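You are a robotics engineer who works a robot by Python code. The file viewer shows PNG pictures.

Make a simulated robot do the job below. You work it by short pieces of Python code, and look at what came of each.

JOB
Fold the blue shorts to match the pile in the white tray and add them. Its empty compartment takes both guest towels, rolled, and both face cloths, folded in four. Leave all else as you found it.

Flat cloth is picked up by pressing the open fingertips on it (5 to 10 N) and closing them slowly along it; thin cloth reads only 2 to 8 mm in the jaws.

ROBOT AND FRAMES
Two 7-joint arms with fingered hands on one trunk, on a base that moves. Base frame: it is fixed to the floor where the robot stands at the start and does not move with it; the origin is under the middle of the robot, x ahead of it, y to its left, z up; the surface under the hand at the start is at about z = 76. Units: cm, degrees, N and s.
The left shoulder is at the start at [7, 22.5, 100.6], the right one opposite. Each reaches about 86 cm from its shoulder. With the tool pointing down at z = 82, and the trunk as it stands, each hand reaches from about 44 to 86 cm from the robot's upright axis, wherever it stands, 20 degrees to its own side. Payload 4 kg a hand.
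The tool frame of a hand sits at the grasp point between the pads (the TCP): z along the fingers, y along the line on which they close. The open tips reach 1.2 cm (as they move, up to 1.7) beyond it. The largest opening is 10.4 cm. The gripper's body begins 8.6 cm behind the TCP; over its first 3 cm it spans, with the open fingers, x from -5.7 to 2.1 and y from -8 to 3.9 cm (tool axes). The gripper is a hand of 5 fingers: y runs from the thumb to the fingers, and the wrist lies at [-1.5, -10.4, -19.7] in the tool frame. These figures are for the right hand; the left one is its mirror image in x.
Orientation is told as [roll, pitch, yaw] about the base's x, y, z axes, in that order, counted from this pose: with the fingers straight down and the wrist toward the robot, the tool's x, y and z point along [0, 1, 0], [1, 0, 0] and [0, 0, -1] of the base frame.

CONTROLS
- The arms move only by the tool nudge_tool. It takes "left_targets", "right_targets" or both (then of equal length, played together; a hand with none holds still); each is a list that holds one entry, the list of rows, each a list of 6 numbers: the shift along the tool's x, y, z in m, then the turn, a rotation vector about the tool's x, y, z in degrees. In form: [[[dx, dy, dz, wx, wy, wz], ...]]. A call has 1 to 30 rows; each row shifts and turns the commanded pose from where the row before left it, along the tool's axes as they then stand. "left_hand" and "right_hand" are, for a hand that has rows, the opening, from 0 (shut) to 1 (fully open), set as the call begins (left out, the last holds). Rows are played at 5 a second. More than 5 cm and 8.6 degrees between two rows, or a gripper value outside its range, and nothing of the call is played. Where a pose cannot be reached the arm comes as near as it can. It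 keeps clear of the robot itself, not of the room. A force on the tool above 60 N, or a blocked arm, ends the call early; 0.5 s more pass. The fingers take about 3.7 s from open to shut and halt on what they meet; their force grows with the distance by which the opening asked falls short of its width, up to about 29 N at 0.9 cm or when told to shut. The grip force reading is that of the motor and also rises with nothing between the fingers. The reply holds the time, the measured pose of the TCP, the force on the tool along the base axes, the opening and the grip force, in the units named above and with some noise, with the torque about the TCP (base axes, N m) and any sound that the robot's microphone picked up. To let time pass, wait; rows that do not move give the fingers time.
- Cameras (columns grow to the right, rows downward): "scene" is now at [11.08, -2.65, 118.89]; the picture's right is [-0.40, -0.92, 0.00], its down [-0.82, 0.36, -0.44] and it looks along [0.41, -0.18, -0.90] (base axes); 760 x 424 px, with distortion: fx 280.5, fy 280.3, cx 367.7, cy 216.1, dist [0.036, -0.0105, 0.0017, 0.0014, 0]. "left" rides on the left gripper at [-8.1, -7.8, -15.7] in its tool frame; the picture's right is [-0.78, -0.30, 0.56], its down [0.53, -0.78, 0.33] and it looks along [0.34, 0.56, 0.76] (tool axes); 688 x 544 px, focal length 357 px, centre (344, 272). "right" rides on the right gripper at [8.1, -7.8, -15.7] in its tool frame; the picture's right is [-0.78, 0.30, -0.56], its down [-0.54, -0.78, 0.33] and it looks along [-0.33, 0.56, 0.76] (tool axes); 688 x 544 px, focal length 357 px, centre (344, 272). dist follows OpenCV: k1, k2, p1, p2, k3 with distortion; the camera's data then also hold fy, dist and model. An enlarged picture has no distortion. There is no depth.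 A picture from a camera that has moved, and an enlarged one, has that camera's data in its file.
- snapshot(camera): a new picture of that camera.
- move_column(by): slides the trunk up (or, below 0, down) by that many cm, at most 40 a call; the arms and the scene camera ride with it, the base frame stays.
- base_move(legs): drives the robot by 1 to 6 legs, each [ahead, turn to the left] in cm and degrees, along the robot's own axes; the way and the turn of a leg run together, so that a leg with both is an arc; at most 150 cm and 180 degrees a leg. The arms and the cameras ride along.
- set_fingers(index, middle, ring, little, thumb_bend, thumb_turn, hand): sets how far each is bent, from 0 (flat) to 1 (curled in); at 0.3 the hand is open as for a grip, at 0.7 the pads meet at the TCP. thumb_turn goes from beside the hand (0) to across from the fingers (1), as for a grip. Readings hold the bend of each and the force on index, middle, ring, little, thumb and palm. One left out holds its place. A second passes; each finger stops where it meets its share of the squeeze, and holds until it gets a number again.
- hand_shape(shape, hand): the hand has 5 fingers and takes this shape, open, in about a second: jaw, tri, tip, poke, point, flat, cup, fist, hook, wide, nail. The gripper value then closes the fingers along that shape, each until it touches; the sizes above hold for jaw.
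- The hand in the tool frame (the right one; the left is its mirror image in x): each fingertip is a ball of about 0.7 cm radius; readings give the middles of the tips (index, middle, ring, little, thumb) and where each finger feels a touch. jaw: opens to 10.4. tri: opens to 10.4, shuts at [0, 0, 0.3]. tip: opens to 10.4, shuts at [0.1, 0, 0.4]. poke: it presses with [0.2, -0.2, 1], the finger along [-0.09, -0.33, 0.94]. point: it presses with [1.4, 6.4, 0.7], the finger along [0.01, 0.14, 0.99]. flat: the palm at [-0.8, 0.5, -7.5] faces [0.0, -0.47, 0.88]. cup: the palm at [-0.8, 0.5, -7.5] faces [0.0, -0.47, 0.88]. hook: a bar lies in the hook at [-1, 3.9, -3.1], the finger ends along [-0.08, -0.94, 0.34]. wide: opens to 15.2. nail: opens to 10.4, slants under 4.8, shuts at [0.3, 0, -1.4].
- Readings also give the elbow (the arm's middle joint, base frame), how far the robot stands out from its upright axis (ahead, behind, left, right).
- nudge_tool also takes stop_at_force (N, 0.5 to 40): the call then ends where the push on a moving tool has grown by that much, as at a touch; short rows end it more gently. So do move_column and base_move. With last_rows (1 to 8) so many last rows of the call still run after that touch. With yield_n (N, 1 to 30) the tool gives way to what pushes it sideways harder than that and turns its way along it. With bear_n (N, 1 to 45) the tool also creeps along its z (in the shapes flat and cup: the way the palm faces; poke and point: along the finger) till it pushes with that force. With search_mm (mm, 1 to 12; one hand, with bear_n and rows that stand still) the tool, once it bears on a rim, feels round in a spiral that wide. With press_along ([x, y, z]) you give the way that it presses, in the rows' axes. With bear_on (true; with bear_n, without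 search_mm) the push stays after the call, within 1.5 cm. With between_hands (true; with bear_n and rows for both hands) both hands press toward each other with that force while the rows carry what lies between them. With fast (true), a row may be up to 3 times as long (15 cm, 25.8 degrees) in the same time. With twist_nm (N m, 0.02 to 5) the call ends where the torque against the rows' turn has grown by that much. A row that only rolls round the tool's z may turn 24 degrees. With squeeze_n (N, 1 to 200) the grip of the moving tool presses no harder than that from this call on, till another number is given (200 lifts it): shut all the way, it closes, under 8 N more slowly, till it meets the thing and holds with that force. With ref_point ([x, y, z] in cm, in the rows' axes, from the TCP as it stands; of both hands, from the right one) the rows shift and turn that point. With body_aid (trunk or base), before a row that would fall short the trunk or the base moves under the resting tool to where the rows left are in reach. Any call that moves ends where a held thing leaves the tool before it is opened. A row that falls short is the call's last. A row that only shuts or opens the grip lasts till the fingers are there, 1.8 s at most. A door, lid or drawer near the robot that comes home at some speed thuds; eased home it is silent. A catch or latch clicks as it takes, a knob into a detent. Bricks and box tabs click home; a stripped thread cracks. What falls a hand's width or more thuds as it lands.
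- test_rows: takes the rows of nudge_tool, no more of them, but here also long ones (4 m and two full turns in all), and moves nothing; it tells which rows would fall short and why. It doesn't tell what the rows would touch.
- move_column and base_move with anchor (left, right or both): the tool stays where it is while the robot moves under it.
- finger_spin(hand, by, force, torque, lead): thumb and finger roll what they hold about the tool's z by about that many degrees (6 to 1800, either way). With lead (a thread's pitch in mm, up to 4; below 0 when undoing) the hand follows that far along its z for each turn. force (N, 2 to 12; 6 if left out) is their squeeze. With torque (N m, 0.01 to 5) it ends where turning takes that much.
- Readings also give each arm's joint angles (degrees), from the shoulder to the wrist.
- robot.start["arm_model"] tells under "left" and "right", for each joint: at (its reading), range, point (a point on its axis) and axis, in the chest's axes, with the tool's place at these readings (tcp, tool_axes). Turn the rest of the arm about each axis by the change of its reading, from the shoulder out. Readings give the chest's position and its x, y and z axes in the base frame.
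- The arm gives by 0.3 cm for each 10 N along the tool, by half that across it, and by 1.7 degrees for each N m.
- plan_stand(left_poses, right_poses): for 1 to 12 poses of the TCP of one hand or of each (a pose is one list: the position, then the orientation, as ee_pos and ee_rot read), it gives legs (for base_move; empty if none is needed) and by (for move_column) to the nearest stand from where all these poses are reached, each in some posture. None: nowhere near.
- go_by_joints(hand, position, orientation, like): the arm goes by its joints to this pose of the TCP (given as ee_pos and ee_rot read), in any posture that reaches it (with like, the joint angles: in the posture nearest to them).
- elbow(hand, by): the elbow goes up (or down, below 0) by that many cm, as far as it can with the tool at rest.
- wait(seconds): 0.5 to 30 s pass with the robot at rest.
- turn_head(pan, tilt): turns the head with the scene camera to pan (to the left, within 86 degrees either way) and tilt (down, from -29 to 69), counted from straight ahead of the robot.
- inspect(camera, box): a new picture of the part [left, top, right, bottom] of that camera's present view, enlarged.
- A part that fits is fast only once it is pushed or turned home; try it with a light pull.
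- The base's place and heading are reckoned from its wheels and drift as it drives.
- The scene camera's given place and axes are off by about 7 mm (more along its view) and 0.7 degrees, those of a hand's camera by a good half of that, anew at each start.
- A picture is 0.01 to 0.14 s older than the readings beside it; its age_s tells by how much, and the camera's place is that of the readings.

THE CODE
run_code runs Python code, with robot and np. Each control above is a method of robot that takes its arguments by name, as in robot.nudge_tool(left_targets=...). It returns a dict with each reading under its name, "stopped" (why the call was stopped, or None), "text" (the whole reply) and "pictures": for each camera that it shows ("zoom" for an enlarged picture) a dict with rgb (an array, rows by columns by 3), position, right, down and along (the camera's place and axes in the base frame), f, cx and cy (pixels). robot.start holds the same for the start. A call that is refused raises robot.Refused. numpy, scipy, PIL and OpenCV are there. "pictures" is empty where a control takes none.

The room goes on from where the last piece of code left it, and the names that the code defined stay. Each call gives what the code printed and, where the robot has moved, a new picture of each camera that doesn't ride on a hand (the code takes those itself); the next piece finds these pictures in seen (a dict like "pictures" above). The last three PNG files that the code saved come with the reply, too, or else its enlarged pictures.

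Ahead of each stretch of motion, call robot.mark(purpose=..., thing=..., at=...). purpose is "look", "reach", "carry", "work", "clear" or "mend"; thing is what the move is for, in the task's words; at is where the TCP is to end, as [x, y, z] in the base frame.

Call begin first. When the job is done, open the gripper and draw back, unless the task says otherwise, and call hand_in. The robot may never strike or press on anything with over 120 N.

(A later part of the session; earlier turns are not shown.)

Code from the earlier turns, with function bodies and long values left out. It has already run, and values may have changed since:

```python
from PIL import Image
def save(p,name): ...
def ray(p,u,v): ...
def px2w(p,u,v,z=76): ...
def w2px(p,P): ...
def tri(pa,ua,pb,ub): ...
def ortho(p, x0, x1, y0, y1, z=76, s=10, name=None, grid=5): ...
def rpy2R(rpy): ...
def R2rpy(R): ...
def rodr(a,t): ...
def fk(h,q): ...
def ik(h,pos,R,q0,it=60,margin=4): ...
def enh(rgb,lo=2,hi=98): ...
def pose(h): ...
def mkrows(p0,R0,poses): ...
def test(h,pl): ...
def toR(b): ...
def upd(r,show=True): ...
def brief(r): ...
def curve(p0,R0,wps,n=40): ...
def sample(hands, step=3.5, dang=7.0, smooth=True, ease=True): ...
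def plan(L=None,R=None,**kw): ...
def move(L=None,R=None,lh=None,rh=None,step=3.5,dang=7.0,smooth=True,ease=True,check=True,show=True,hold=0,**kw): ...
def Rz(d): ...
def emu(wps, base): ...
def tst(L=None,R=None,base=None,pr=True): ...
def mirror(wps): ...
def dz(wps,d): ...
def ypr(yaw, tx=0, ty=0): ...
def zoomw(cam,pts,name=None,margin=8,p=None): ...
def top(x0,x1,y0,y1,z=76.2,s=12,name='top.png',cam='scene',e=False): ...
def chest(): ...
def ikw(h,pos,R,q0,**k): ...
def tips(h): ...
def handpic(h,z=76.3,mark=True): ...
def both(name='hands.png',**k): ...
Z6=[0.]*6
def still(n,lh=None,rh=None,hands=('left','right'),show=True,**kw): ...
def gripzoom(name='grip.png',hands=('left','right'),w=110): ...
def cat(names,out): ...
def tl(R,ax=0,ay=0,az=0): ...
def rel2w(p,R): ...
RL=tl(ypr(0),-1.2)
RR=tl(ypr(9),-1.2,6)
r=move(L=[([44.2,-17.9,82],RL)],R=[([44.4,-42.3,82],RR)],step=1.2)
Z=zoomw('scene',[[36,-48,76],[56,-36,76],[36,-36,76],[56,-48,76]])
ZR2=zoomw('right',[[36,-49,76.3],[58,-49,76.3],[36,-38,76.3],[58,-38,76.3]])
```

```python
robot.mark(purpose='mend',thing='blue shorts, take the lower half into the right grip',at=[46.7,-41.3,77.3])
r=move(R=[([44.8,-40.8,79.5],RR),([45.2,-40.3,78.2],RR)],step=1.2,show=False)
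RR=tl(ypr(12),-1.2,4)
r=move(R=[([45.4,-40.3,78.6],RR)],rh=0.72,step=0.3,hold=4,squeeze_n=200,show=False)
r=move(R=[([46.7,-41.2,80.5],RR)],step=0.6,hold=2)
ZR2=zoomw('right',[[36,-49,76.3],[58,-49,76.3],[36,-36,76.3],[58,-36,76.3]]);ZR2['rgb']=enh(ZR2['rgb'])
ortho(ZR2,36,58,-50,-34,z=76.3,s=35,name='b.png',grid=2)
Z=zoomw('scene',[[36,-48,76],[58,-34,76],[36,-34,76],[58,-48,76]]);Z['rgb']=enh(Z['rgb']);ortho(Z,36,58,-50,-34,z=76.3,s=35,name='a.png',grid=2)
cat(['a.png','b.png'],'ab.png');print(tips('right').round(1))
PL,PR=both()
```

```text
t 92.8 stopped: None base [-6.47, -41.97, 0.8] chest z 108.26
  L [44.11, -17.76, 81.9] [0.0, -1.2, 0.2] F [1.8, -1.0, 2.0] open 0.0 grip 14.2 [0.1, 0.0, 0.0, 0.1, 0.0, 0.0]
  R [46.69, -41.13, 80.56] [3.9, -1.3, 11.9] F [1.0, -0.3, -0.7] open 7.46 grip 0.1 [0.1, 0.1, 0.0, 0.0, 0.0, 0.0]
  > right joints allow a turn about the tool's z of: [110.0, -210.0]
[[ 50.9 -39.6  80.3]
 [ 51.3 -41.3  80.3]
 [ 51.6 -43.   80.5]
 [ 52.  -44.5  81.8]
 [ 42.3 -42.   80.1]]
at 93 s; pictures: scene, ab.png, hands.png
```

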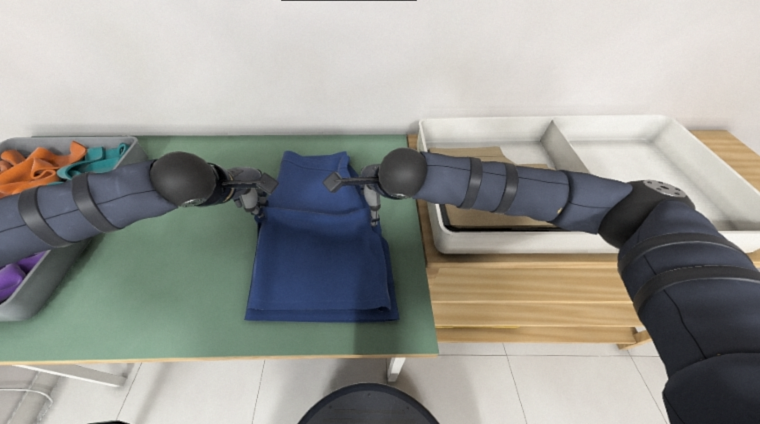

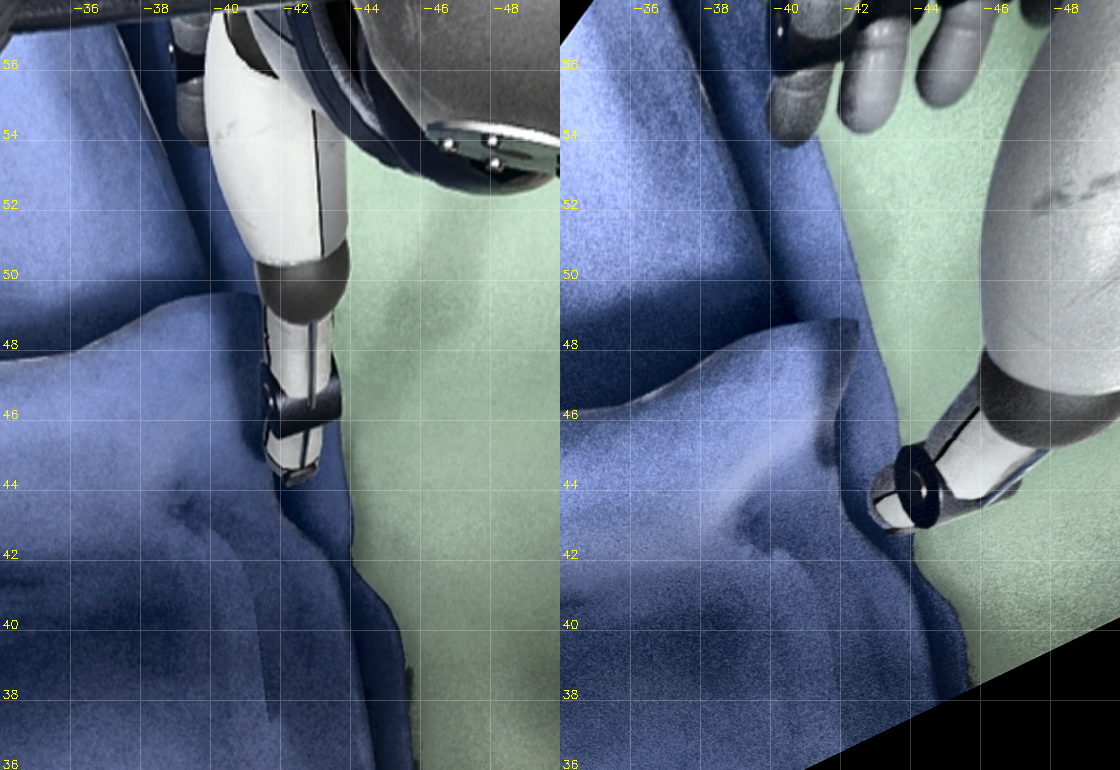

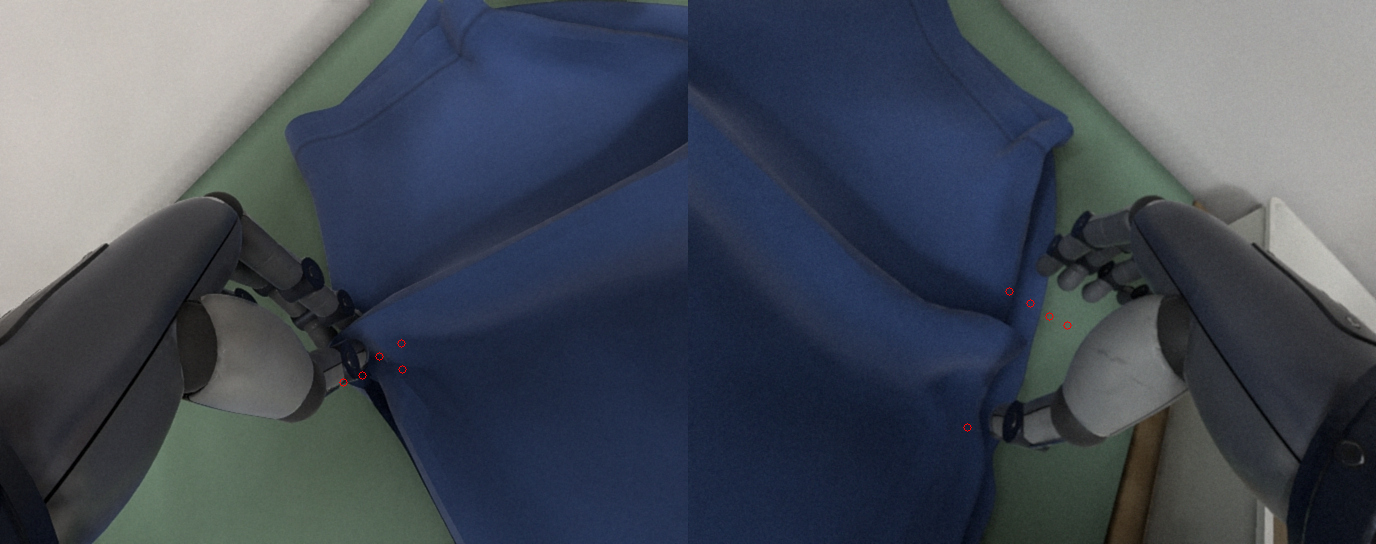

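```python
RR=tl(ypr(12),0,7)
r=move(R=[([46.7,-41.1,77.9],RR)],step=1.0,hold=2,show=False)
F0=np.array(r['right_ft_force']);T0=np.array(r['right_ft_torque'])
r=still(6,hands=('right',),bear_n=7)
print(F0,T0,np.array(r['right_ft_force'])-F0,np.array(r['right_ft_torque'])-T0,tips('right').round(2))
gripzoom(hands=('right',),w=130)
```

```text
t 95.5 stopped: None base [-6.47, -41.97, 0.8] chest z 108.26
  L [44.06, -17.79, 81.92] [0.0, -1.3, 0.2] F [2.0, -0.9, 2.1] open 0.0 grip 14.4 [0.1, 0.0, 0.1, 0.0, 0.0, 0.0]
  R [46.75, -41.1, 77.39] [6.7, -0.3, 12.4] F [1.4, -1.1, 7.4] open 7.44 grip 0.0 [0.0, 0.0, 0.0, 0.1, 0.0, 0.0]
  > right joints allow a turn about the tool's z of: [120.0, -210.0]
[ 0.3 -0.9  0.9] [ 0.03 -0.06  0.04] [ 1.1 -0.2  6.5] [-0.1   0.12  0.03] [[ 50.95 -39.49  77.09]
 [ 51.36 -41.24  76.87]
 [ 51.62 -42.91  77.09]
 [ 52.13 -44.5   78.33]
 [ 42.27 -42.06  77.1 ]]
at 96 s; pictures: scene, grip.png
```

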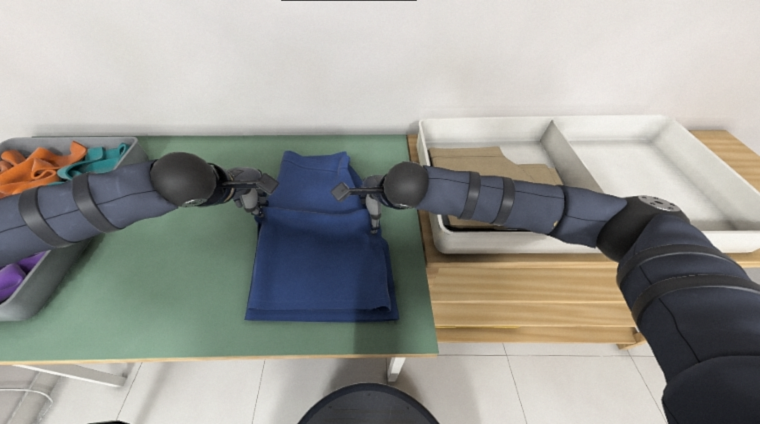

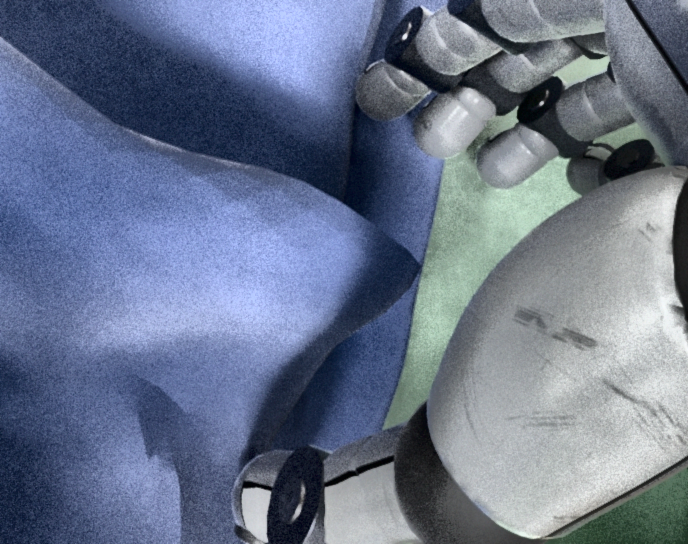

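```python
n=11
rows=[[0,-0.03/n,0,0,0,0] for i in range(n)]+[Z6];rows[0][3]=0.8
r=upd(robot.nudge_tool(right_targets=[rows],right_hand=0.15,bear_n=6))
print(r['right_fingertips'])
gripzoom(hands=('right',),w=110)
Zs=top(17,82,-56,-8,z=76.4,s=13,name='top.png',e=True)
```

```text
t 98.5 stopped: None base [-6.47, -41.97, 0.8] chest z 108.26
  L [44.09, -17.77, 81.89] [0.0, -1.2, 0.2] F [1.1, -0.5, 1.5] open 0.0 grip 14.2 [0.1, 0.0, 0.0, 0.0, 0.0, 0.1]
  R [44.04, -41.57, 77.39] [7.0, 0.0, 12.5] F [5.6, 1.8, 6.8] open 1.33 grip 2.3 [0.1, 0.0, 0.0, 0.1, 0.1, 0.0]
  > right joints allow a turn about the tool's z of: [110.0, -220.0]
[[0.58, 0.27, 0.41], [-1.1, 2.9, 0.33], [-2.78, 1.1, -0.01], [-4.23, 1.21, -1.2], [-0.32, -0.85, 0.22]]
at 99 s; pictures: scene, grip.png, top.png
```

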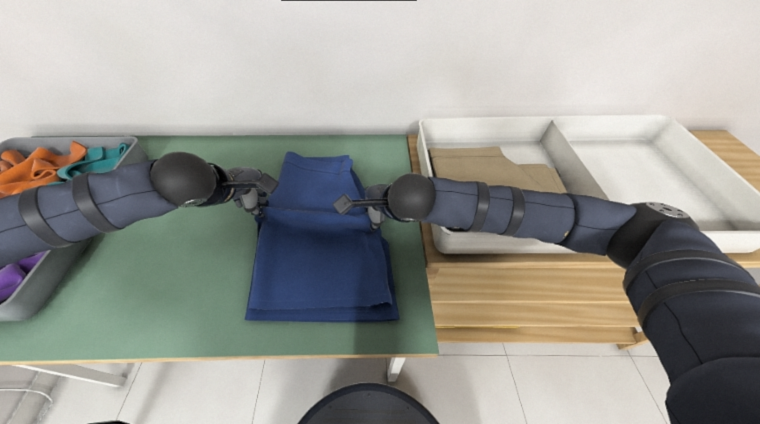

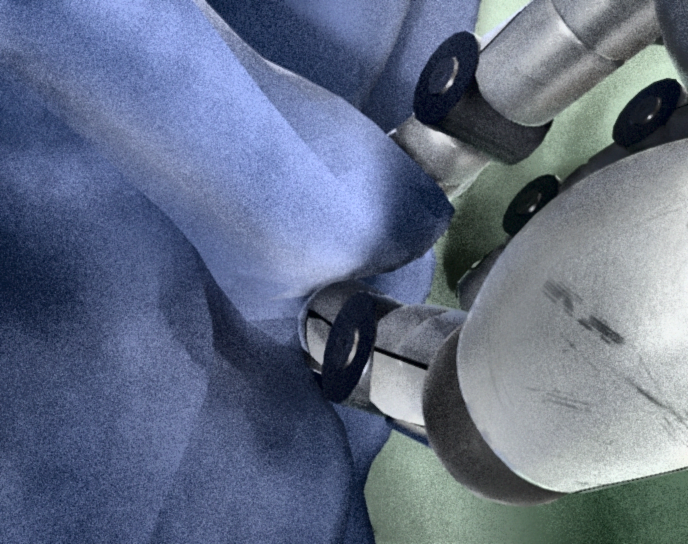

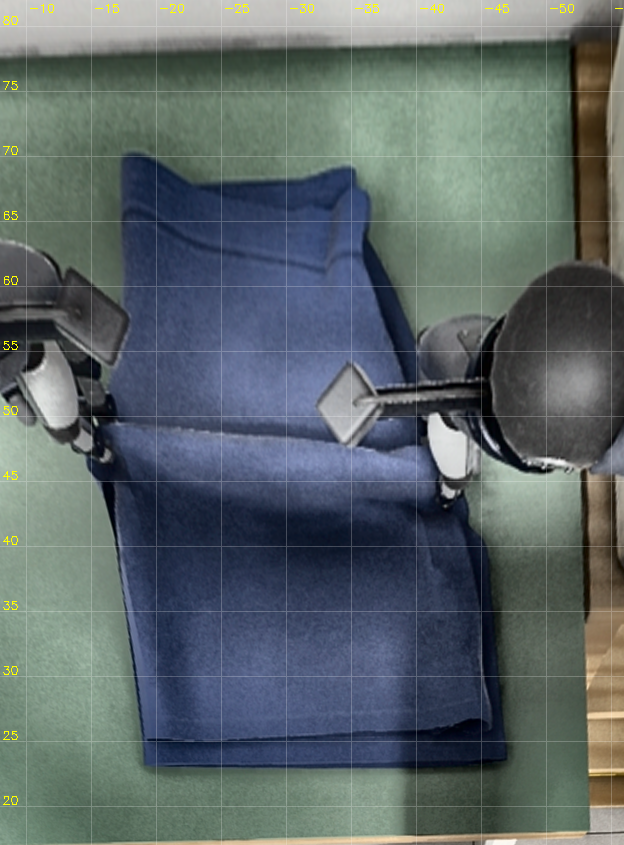

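```python
Z=zoomw('scene',[[38,-47,76],[52,-38,76],[38,-38,76],[52,-47,76]]);Z['rgb']=enh(Z['rgb']);Image.fromarray(Z['rgb']).save('z.png')
a=robot.inspect(camera='right',box=[290,290,405,400])['pictures']['zoom'];Image.fromarray(enh(a['rgb'])).save('z2.png')
for t in tips('right'): print(t.round(1),w2px(a,t).round(0),w2px(a,[t[0],t[1],76.2]).round(0))
```

```text
[ 44.2 -40.9  77.1] [261. 191.] [228. 211.]
[ 47.1 -42.   76.9] [444.  68.] [414.  87.]
[ 45.7 -44.   77.1] [530. 261.] [491. 278.]
[ 46.2 -45.5  78.1] [693. 293.] [598. 327.]
[ 43.3 -42.   77.1] [304. 319.] [266. 337.]
at 99 s; pictures: z.png, z2.png
```

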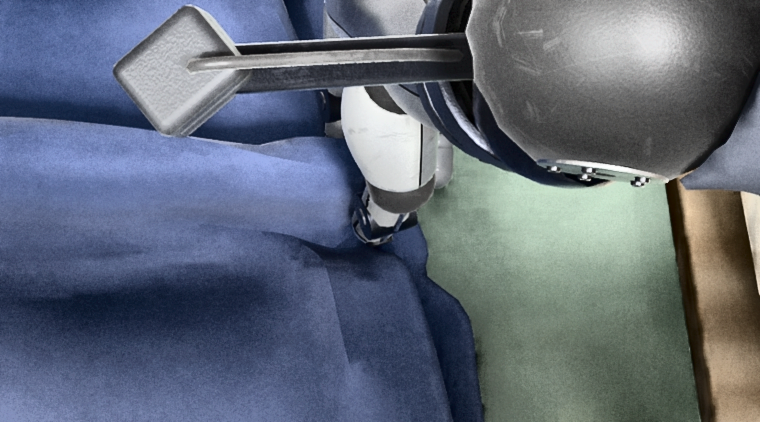

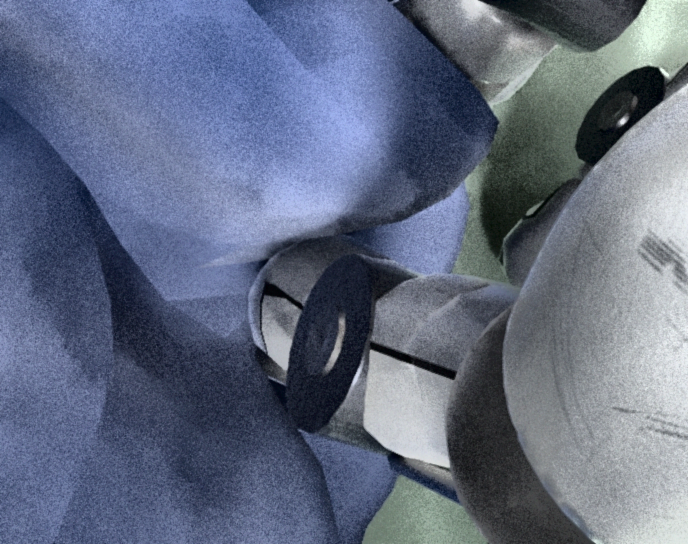

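```python
r=still(6,hands=('right',),rh=0,bear_n=4.5,squeeze_n=16)
print(r['right_fingertips'])
gripzoom('g1.png',hands=('right',),w=70)
r=move(R=[([44.1,-41.9,83],RR)],step=1.2)
print(r['right_fingertips'])
ZR2=zoomw('right',[[36,-49,76.3],[58,-49,76.3],[36,-36,76.3],[58,-36,76.3]]);ZR2['rgb']=enh(ZR2['rgb'])
ortho(ZR2,36,58,-50,-34,z=76.3,s=35,name='b.png',grid=2)
Z=zoomw('scene',[[36,-48,76],[58,-34,76],[36,-34,76],[58,-48,76]]);Z['rgb']=enh(Z['rgb']);ortho(Z,36,58,-50,-34,z=76.3,s=35,name='a.png',grid=2)
cat(['a.png','b.png'],'ab.png')
gripzoom('g2.png',hands=('right',),w=120)
```

```text
t 100.7 stopped: None base [-6.47, -41.97, 0.8] chest z 108.26
  L [44.1, -17.76, 81.89] [0.0, -1.2, 0.2] F [1.0, -0.8, 1.3] open 0.0 grip 13.9 [0.0, 0.1, 0.0, 0.1, 0.1, 0.0]
  R [43.95, -41.55, 77.4] [7.0, 0.2, 12.6] F [5.7, 2.8, 4.2] open 0.77 grip 15.7 [0.0, 0.0, 0.0, 0.0, 0.0, 0.1]
  > right joints allow a turn about the tool's z of: [110.0, -220.0]
[[0.89, -0.1, 0.34], [-1.13, 2.49, 0.3], [-2.86, 0.75, -0.06], [-4.26, 0.97, -1.19], [-0.62, -0.12, -0.07]]
t 102.3 stopped: None base [-6.47, -41.97, 0.8] chest z 108.26
  L [44.1, -17.79, 81.91] [0.0, -1.2, 0.2] F [0.9, -1.4, 1.5] open 0.0 grip 13.7 [0.0, 0.0, 0.0, 0.0, 0.1, 0.1]
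  R [43.94, -42.04, 82.75] [6.6, 0.6, 12.2] F [1.6, 0.1, -1.7] open 0.38 grip 16.3 [0.1, 0.1, 0.0, 0.0, 0.1, 0.0]
  > right joints allow a turn about the tool's z of: [110.0, -220.0]
[[0.72, -0.09, 0.33], [-1.0, 1.67, 0.15], [-2.79, 0.42, 0.03], [-4.23, 0.71, -1.25], [-0.75, -0.02, -0.2]]
at 103 s; pictures: scene, g1.png, ab.png, g2.png
```

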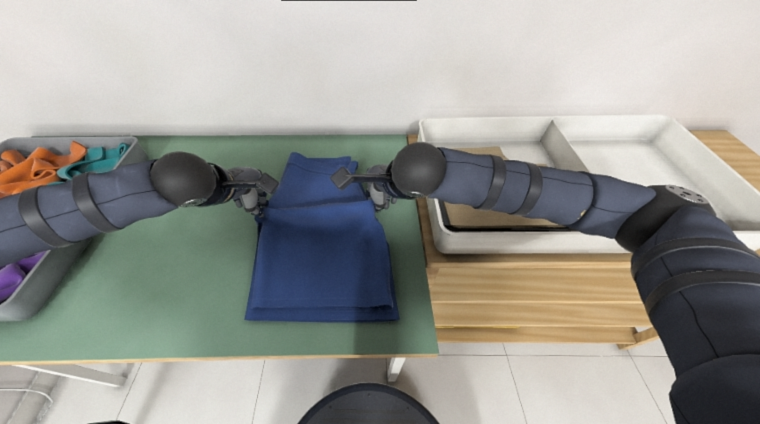

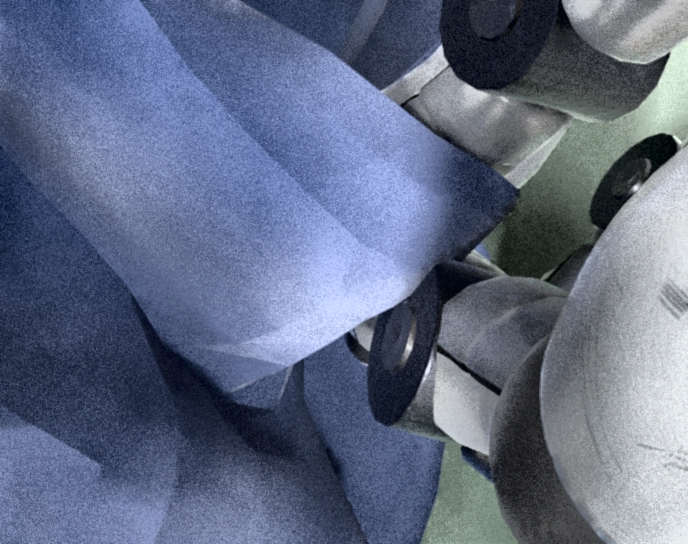

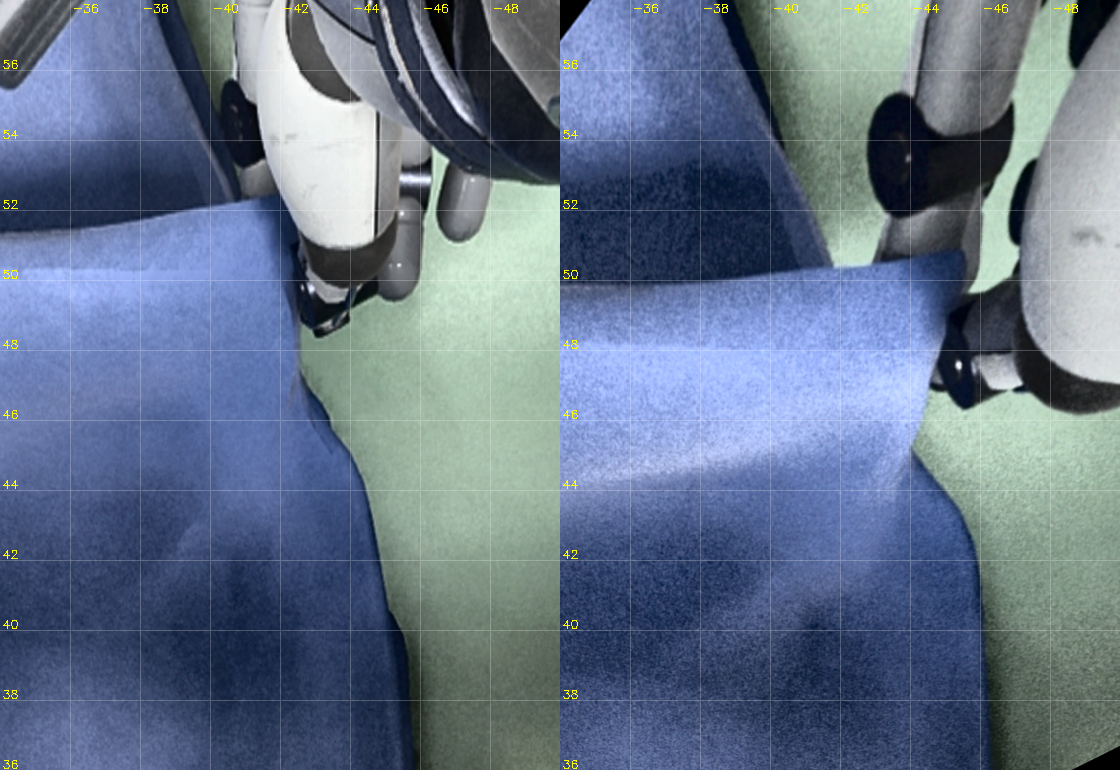

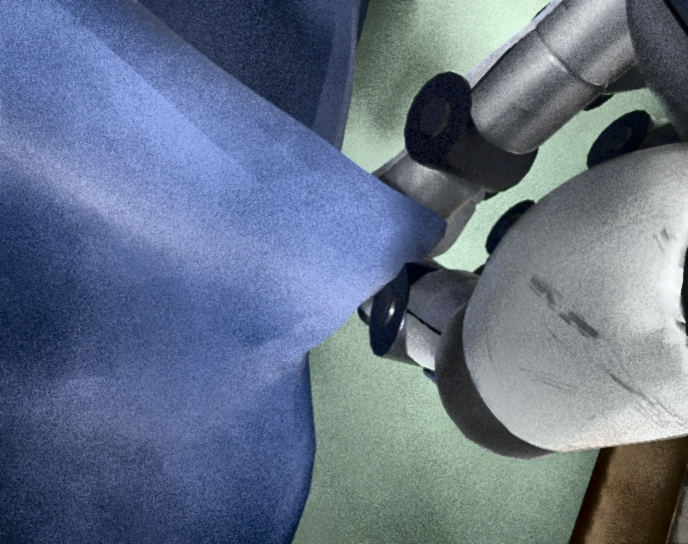

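```python
Zs=top(17,82,-56,-8,z=76.4,s=13,name='top.png',e=True)
PL,PR=both(mark=False)
```

```text
at 103 s; pictures: top.png, hands.png
```

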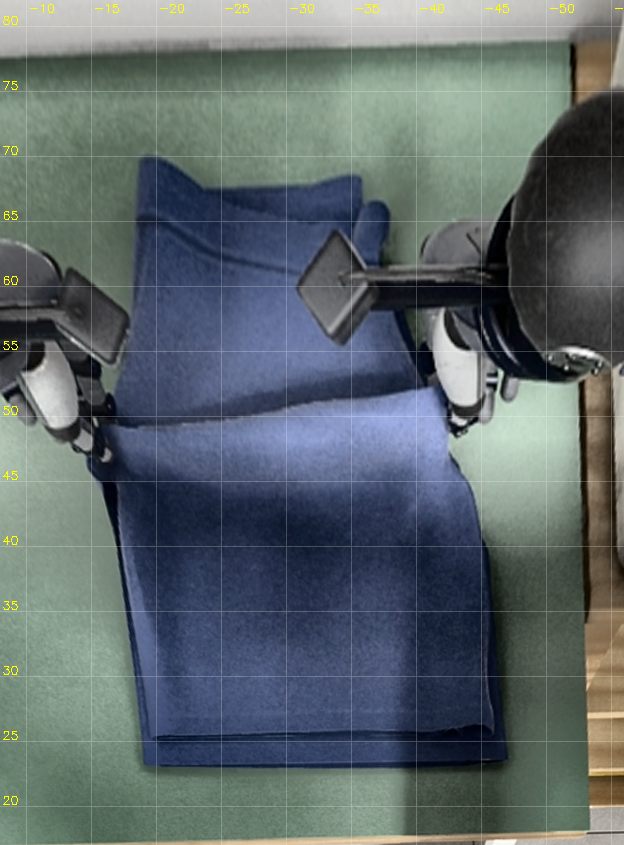

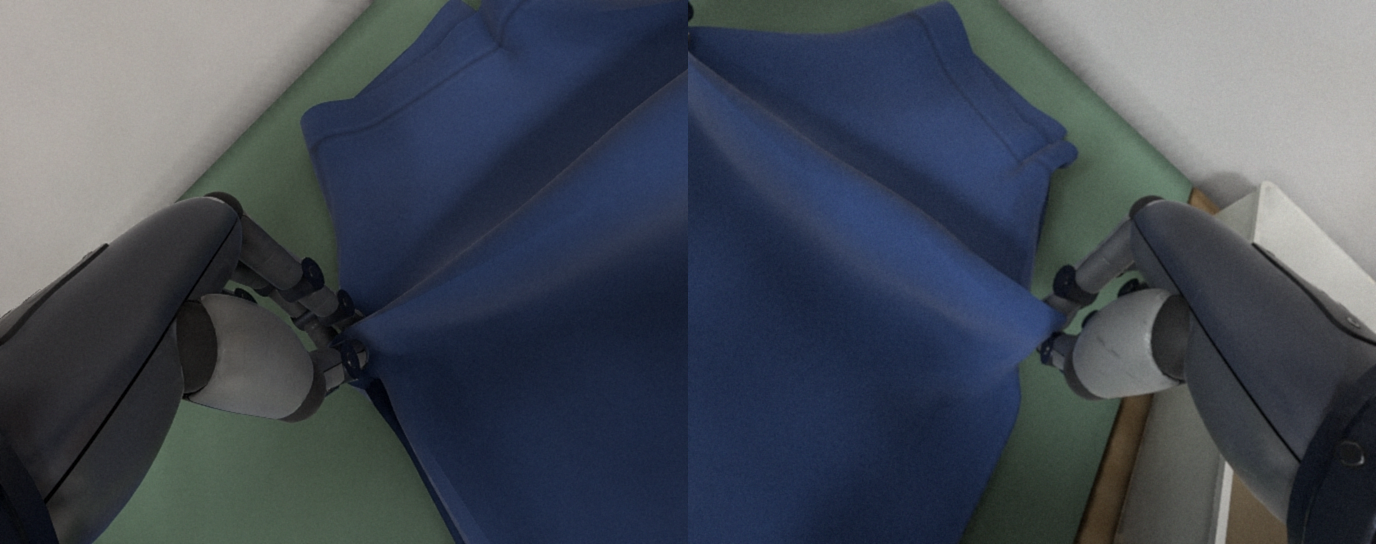

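```python
robot.mark(purpose='mend',thing='blue shorts, take both ridges into the right grip',at=[45,-40,77.8])
RR=tl(ypr(8),-0.8,0)
r=move(R=[([44.6,-42.2,78.8],RR)],step=1.5,show=False)
r=move(R=[([44.7,-42.2,79.0],RR)],rh=0.6,step=0.3,hold=5,squeeze_n=200,show=False)
r=move(R=[([45,-40.3,80.2],RR)],step=0.7,hold=1)
ZR2=zoomw('right',[[36,-49,76.3],[58,-49,76.3],[36,-36,76.3],[58,-36,76.3]]);ZR2['rgb']=enh(ZR2['rgb'])
ortho(ZR2,36,58,-50,-34,z=76.3,s=35,name='b.png',grid=2)
Z=zoomw('scene',[[36,-48,76],[58,-34,76],[36,-34,76],[58,-48,76]]);Z['rgb']=enh(Z['rgb']);ortho(Z,36,58,-50,-34,z=76.3,s=35,name='a.png',grid=2)
cat(['a.png','b.png'],'ab.png');print(tips('right').round(1))
PL,PR=both()
```

```text
t 106.6 stopped: None base [-6.47, -41.97, 0.8] chest z 108.25
  L [44.1, -17.78, 81.9] [0.0, -1.2, 0.2] F [0.8, -0.2, 1.6] open 0.0 grip 14.5 [0.1, 0.0, 0.1, 0.0, 0.0, 0.0]
  R [45.0, -40.37, 80.17] [0.0, -0.5, 8.2] F [0.1, -2.0, -0.9] open 6.14 grip 0.1 [0.0, 0.0, 0.0, 0.0, 0.1, 0.0]
  > right joints allow a turn about the tool's z of: [110.0, -220.0]
[[ 48.7 -39.2  79.8]
 [ 48.9 -40.9  79.8]
 [ 49.3 -42.6  80.1]
 [ 49.6 -44.1  81.3]
 [ 41.1 -41.   79.9]]
at 107 s; pictures: scene, ab.png, hands.png
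```

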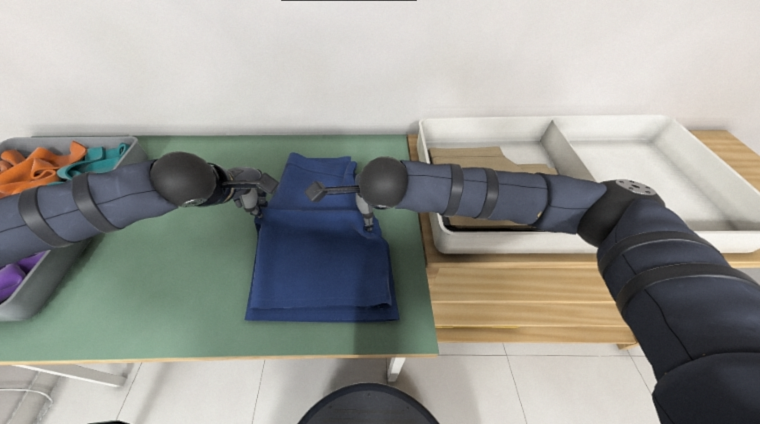

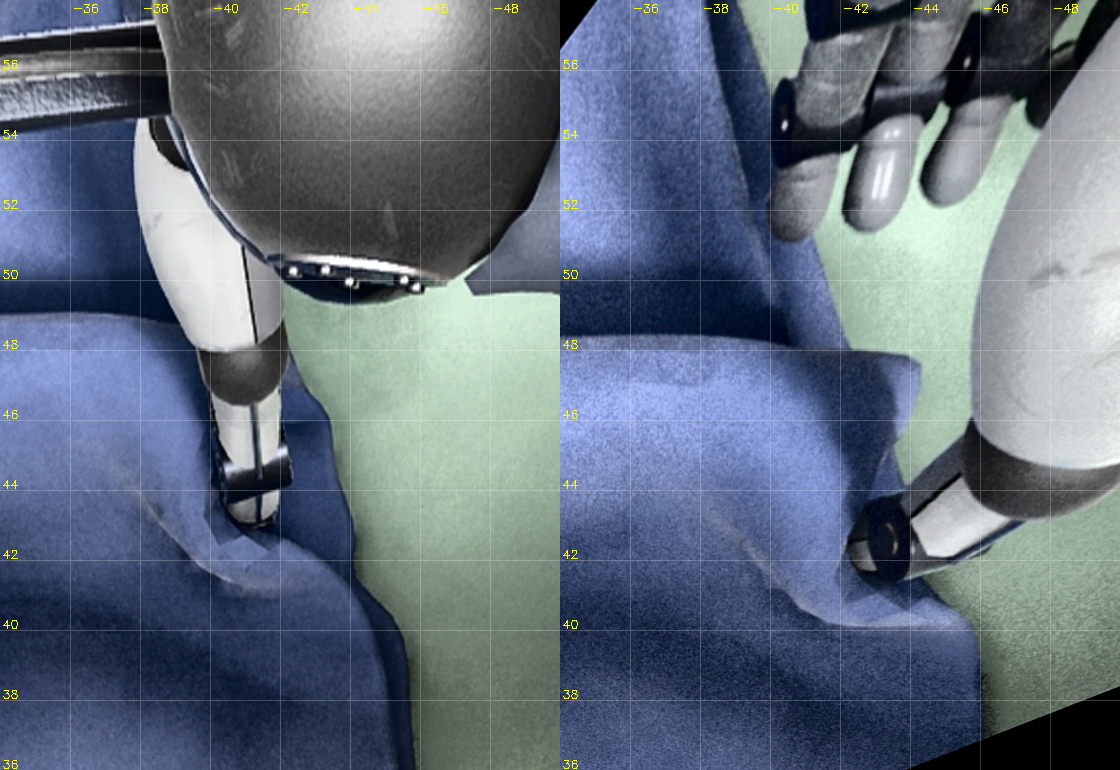

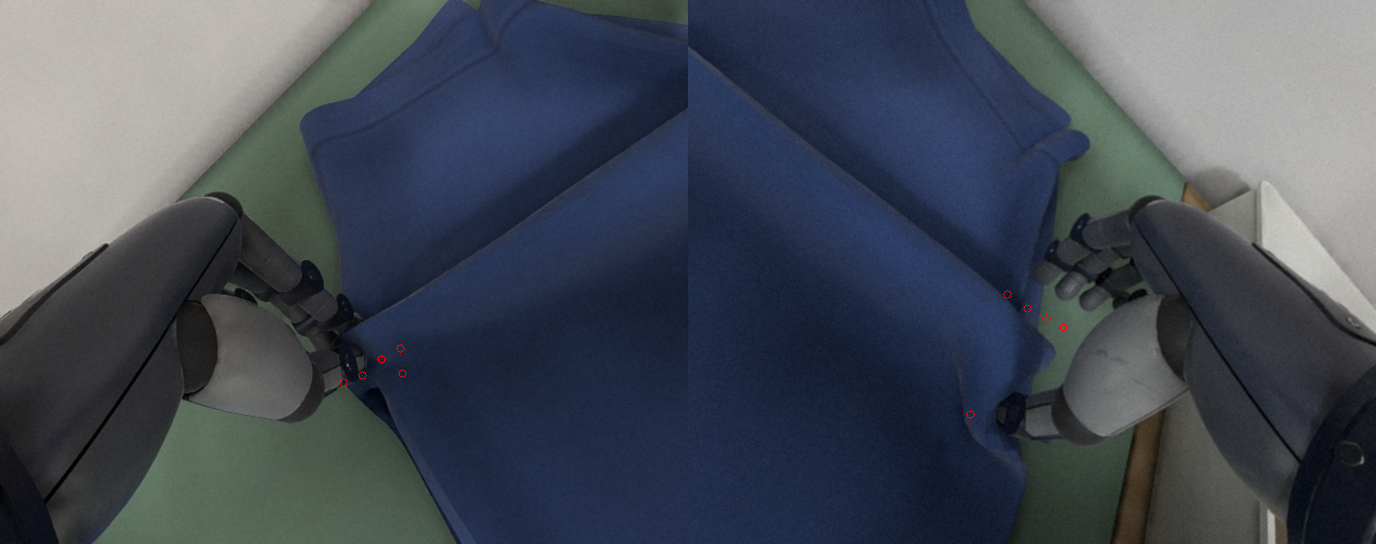

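```python
r=move(R=[([44.7,-39.9,77.9],RR)],step=0.8,show=False)
r=still(3,hands=('right',),bear_n=4)
r=still(8,hands=('right',),rh=0,bear_n=3.5,squeeze_n=11)
print(r['right_fingertips'])
gripzoom('g1.png',hands=('right',),w=100)
Z=zoomw('scene',[[38,-47,76],[52,-36,76],[38,-36,76],[52,-47,76]]);Z['rgb']=enh(Z['rgb']);Image.fromarray(Z['rgb']).save('z.png')
```

```text
t 108.7 stopped: None base [-6.47, -41.97, 0.8] chest z 108.25
  L [44.08, -17.78, 81.91] [0.0, -1.2, 0.2] F [0.7, -0.5, 1.6] open 0.0 grip 14.1 [0.0, 0.0, 0.0, 0.0, 0.0, 0.0]
  R [44.67, -39.84, 77.76] [0.0, -0.5, 8.2] F [1.1, -0.5, 2.3] open 6.1 grip 0.0 [0.0, 0.0, 0.1, 0.0, 0.0, 0.0]
  > right joints allow a turn about the tool's z of: [110.0, -220.0]
t 113.5 stopped: None base [-6.47, -41.97, 0.8] chest z 108.25
  L [44.07, -17.77, 81.92] [0.0, -1.3, 0.2] F [0.8, -0.4, 1.6] open 0.0 grip 13.5 [0.0, 0.0, 0.0, 0.0, 0.0, 0.0]
  R [44.66, -39.83, 77.61] [0.0, -0.7, 8.2] F [1.4, -0.1, 4.2] open 0.0 grip 11.3 [0.0, 0.0, 0.1, 0.0, 0.0, 0.1]
  > right joints allow a turn about the tool's z of: [110.0, -220.0]
[[0.72, 1.5, 0.5], [-1.13, 0.37, 0.33], [-2.8, 0.32, -0.07], [-4.38, 0.53, -1.27], [-0.09, -0.1, 0.2]]
at 113 s; pictures: scene, g1.png, z.png
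```

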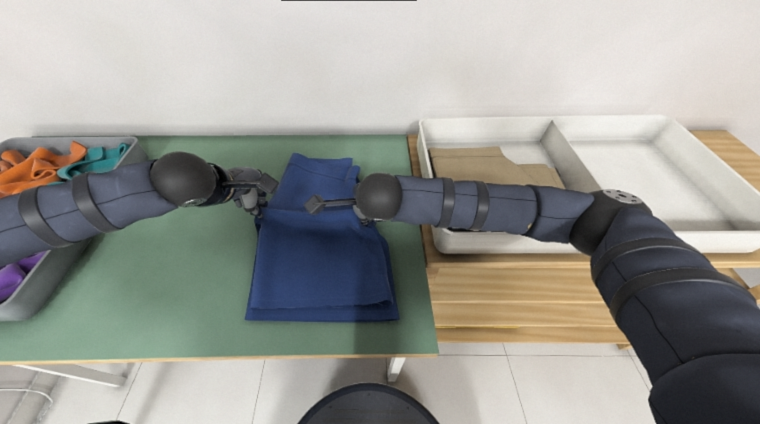

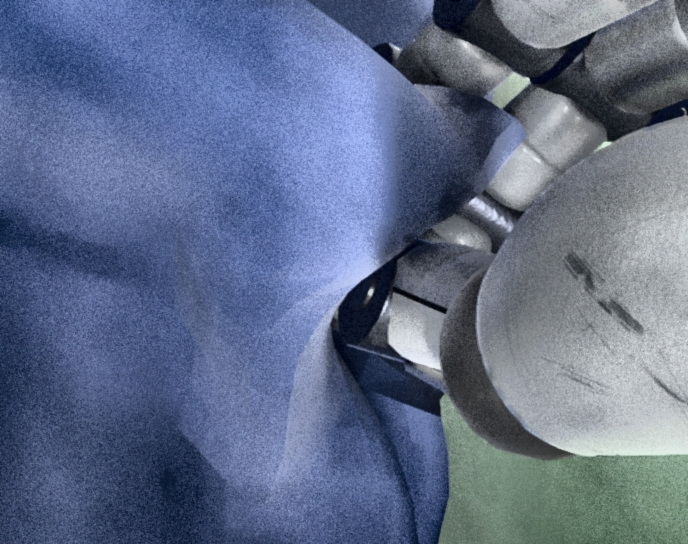

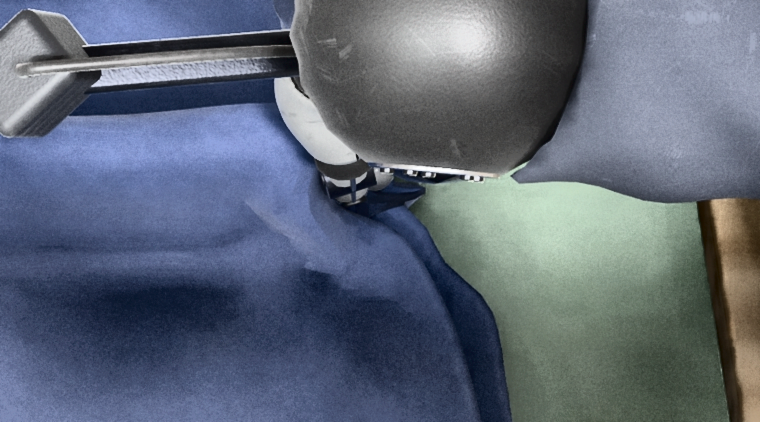

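```python
robot.mark(purpose='carry',thing='blue shorts',at=[46,-70,82])
r=move(L=[([44.3,-17.7,84],RL),([44.4,-17.7,87],RL)],R=[([44.7,-40,82],RR),([44.7,-40.1,87],RR)],step=1.5)
print(r['right_fingertips'])
Zs=top(17,82,-56,-8,z=76.4,s=13,name='top.png',e=True)
PL,PR=both(mark=False)
```

```text
t 115.4 stopped: None base [-6.47, -41.97, 0.8] chest z 108.33
  L [44.46, -17.74, 86.94] [-0.1, -0.7, 0.2] F [1.1, -1.4, 1.0] open 0.0 grip 13.7 [0.1, 0.0, 0.0, 0.0, 0.0, 0.0]
  R [44.69, -40.07, 86.91] [-0.1, -0.8, 7.8] F [0.1, 0.1, -1.8] open 0.0 grip 10.5 [0.1, 0.0, 0.0, 0.0, 0.0, 0.0]
  > left joints allow a turn about the tool's z of: [220.0, -110.0]
  > right joints allow a turn about the tool's z of: [110.0, -220.0]
[[0.71, 1.41, 0.53], [-1.13, 0.37, 0.33], [-2.8, 0.32, -0.07], [-4.38, 0.53, -1.27], [0.03, -0.08, 0.27]]
at 116 s; pictures: scene, top.png, hands.png
```

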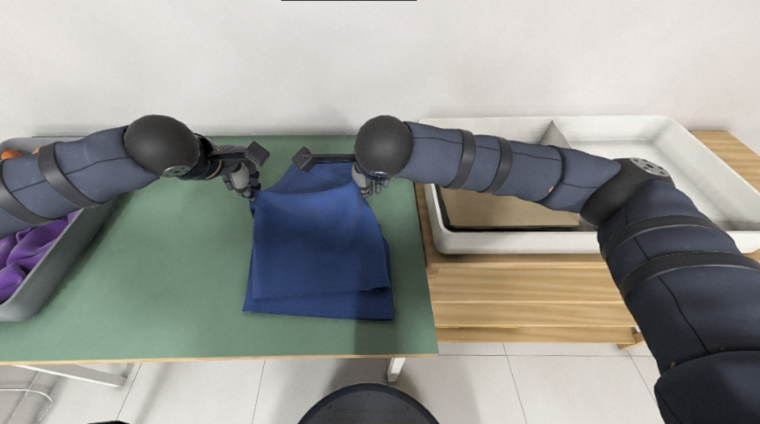

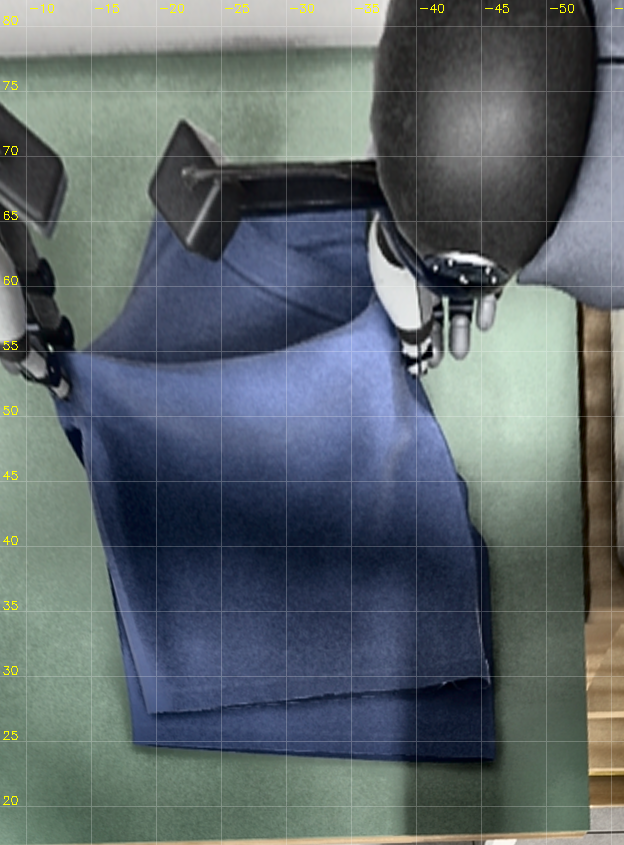

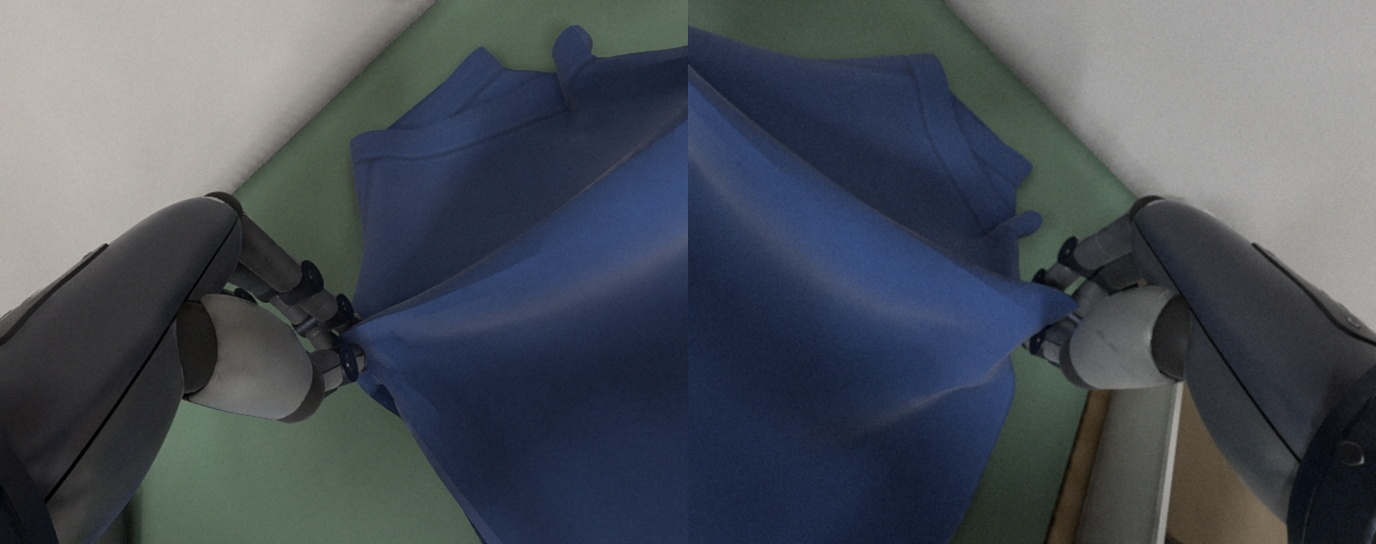

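```python
robot.mark(purpose='mend',thing='blue shorts, bare the lower half at the fold line',at=[45,-39.7,77.4])
RR2=tl(ypr(12),0,16)
r=move(L=[([44.4,-17.2,83.5],RL),([44.4,-16.7,81.5],RL)],R=[([44.7,-36.5,84],RR2),([44.7,-35,79.5],RR2)],step=1.5,show=False)
r=move(R=[([44.7,-35.1,79.7],RR2)],rh=0.45,step=0.3,hold=3,squeeze_n=200,show=False)
RR=tl(ypr(10),-0.8,3)
r=move(R=[([44.8,-38,81.5],RR2),([45,-41,82],RR)],rh=0.7,step=1.2)
def look_r():
    ZR2=zoomw('right',[[36,-49,76.3],[58,-49,76.3],[36,-33,76.3],[58,-33,76.3]]);ZR2['rgb']=enh(ZR2['rgb'])
    ortho(ZR2,34,56,-48,-32,z=76.3,s=35,name='b.png',grid=2)
    Z=zoomw('scene',[[34,-48,76],[58,-32,76],[34,-32,76],[58,-48,76]]);Z['rgb']=enh(Z['rgb']);ortho(Z,34,56,-48,-32,z=76.3,s=35,name='a.png',grid=2)
    cat(['a.png','b.png'],'ab.png');print(tips('right').round(1))
look_r()
PL,PR=both()
```

```text
t 120.5 stopped: None base [-6.47, -41.97, 0.8] chest z 108.25
  L [44.4, -16.65, 81.54] [-0.1, -1.2, -0.4] F [0.8, -0.8, 4.3] open 0.0 grip 14.1 [0.1, 0.0, 0.1, 0.0, 0.0, 0.1]
  R [44.94, -41.03, 82.06] [3.2, -0.8, 9.6] F [1.0, -0.7, 0.0] open 7.36 grip 0.1 [0.0, 0.0, 0.1, 0.1, 0.0, 0.0]
  > right joints allow a turn about the tool's z of: [110.0, -220.0]
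[[ 49.1 -39.7  81.8]
 [ 49.4 -41.3  81.7]
 [ 49.7 -43.1  81.9]
 [ 50.1 -44.5  83.3]
 [ 40.5 -41.7  81.7]]
at 121 s; pictures: scene, ab.png, hands.png
```

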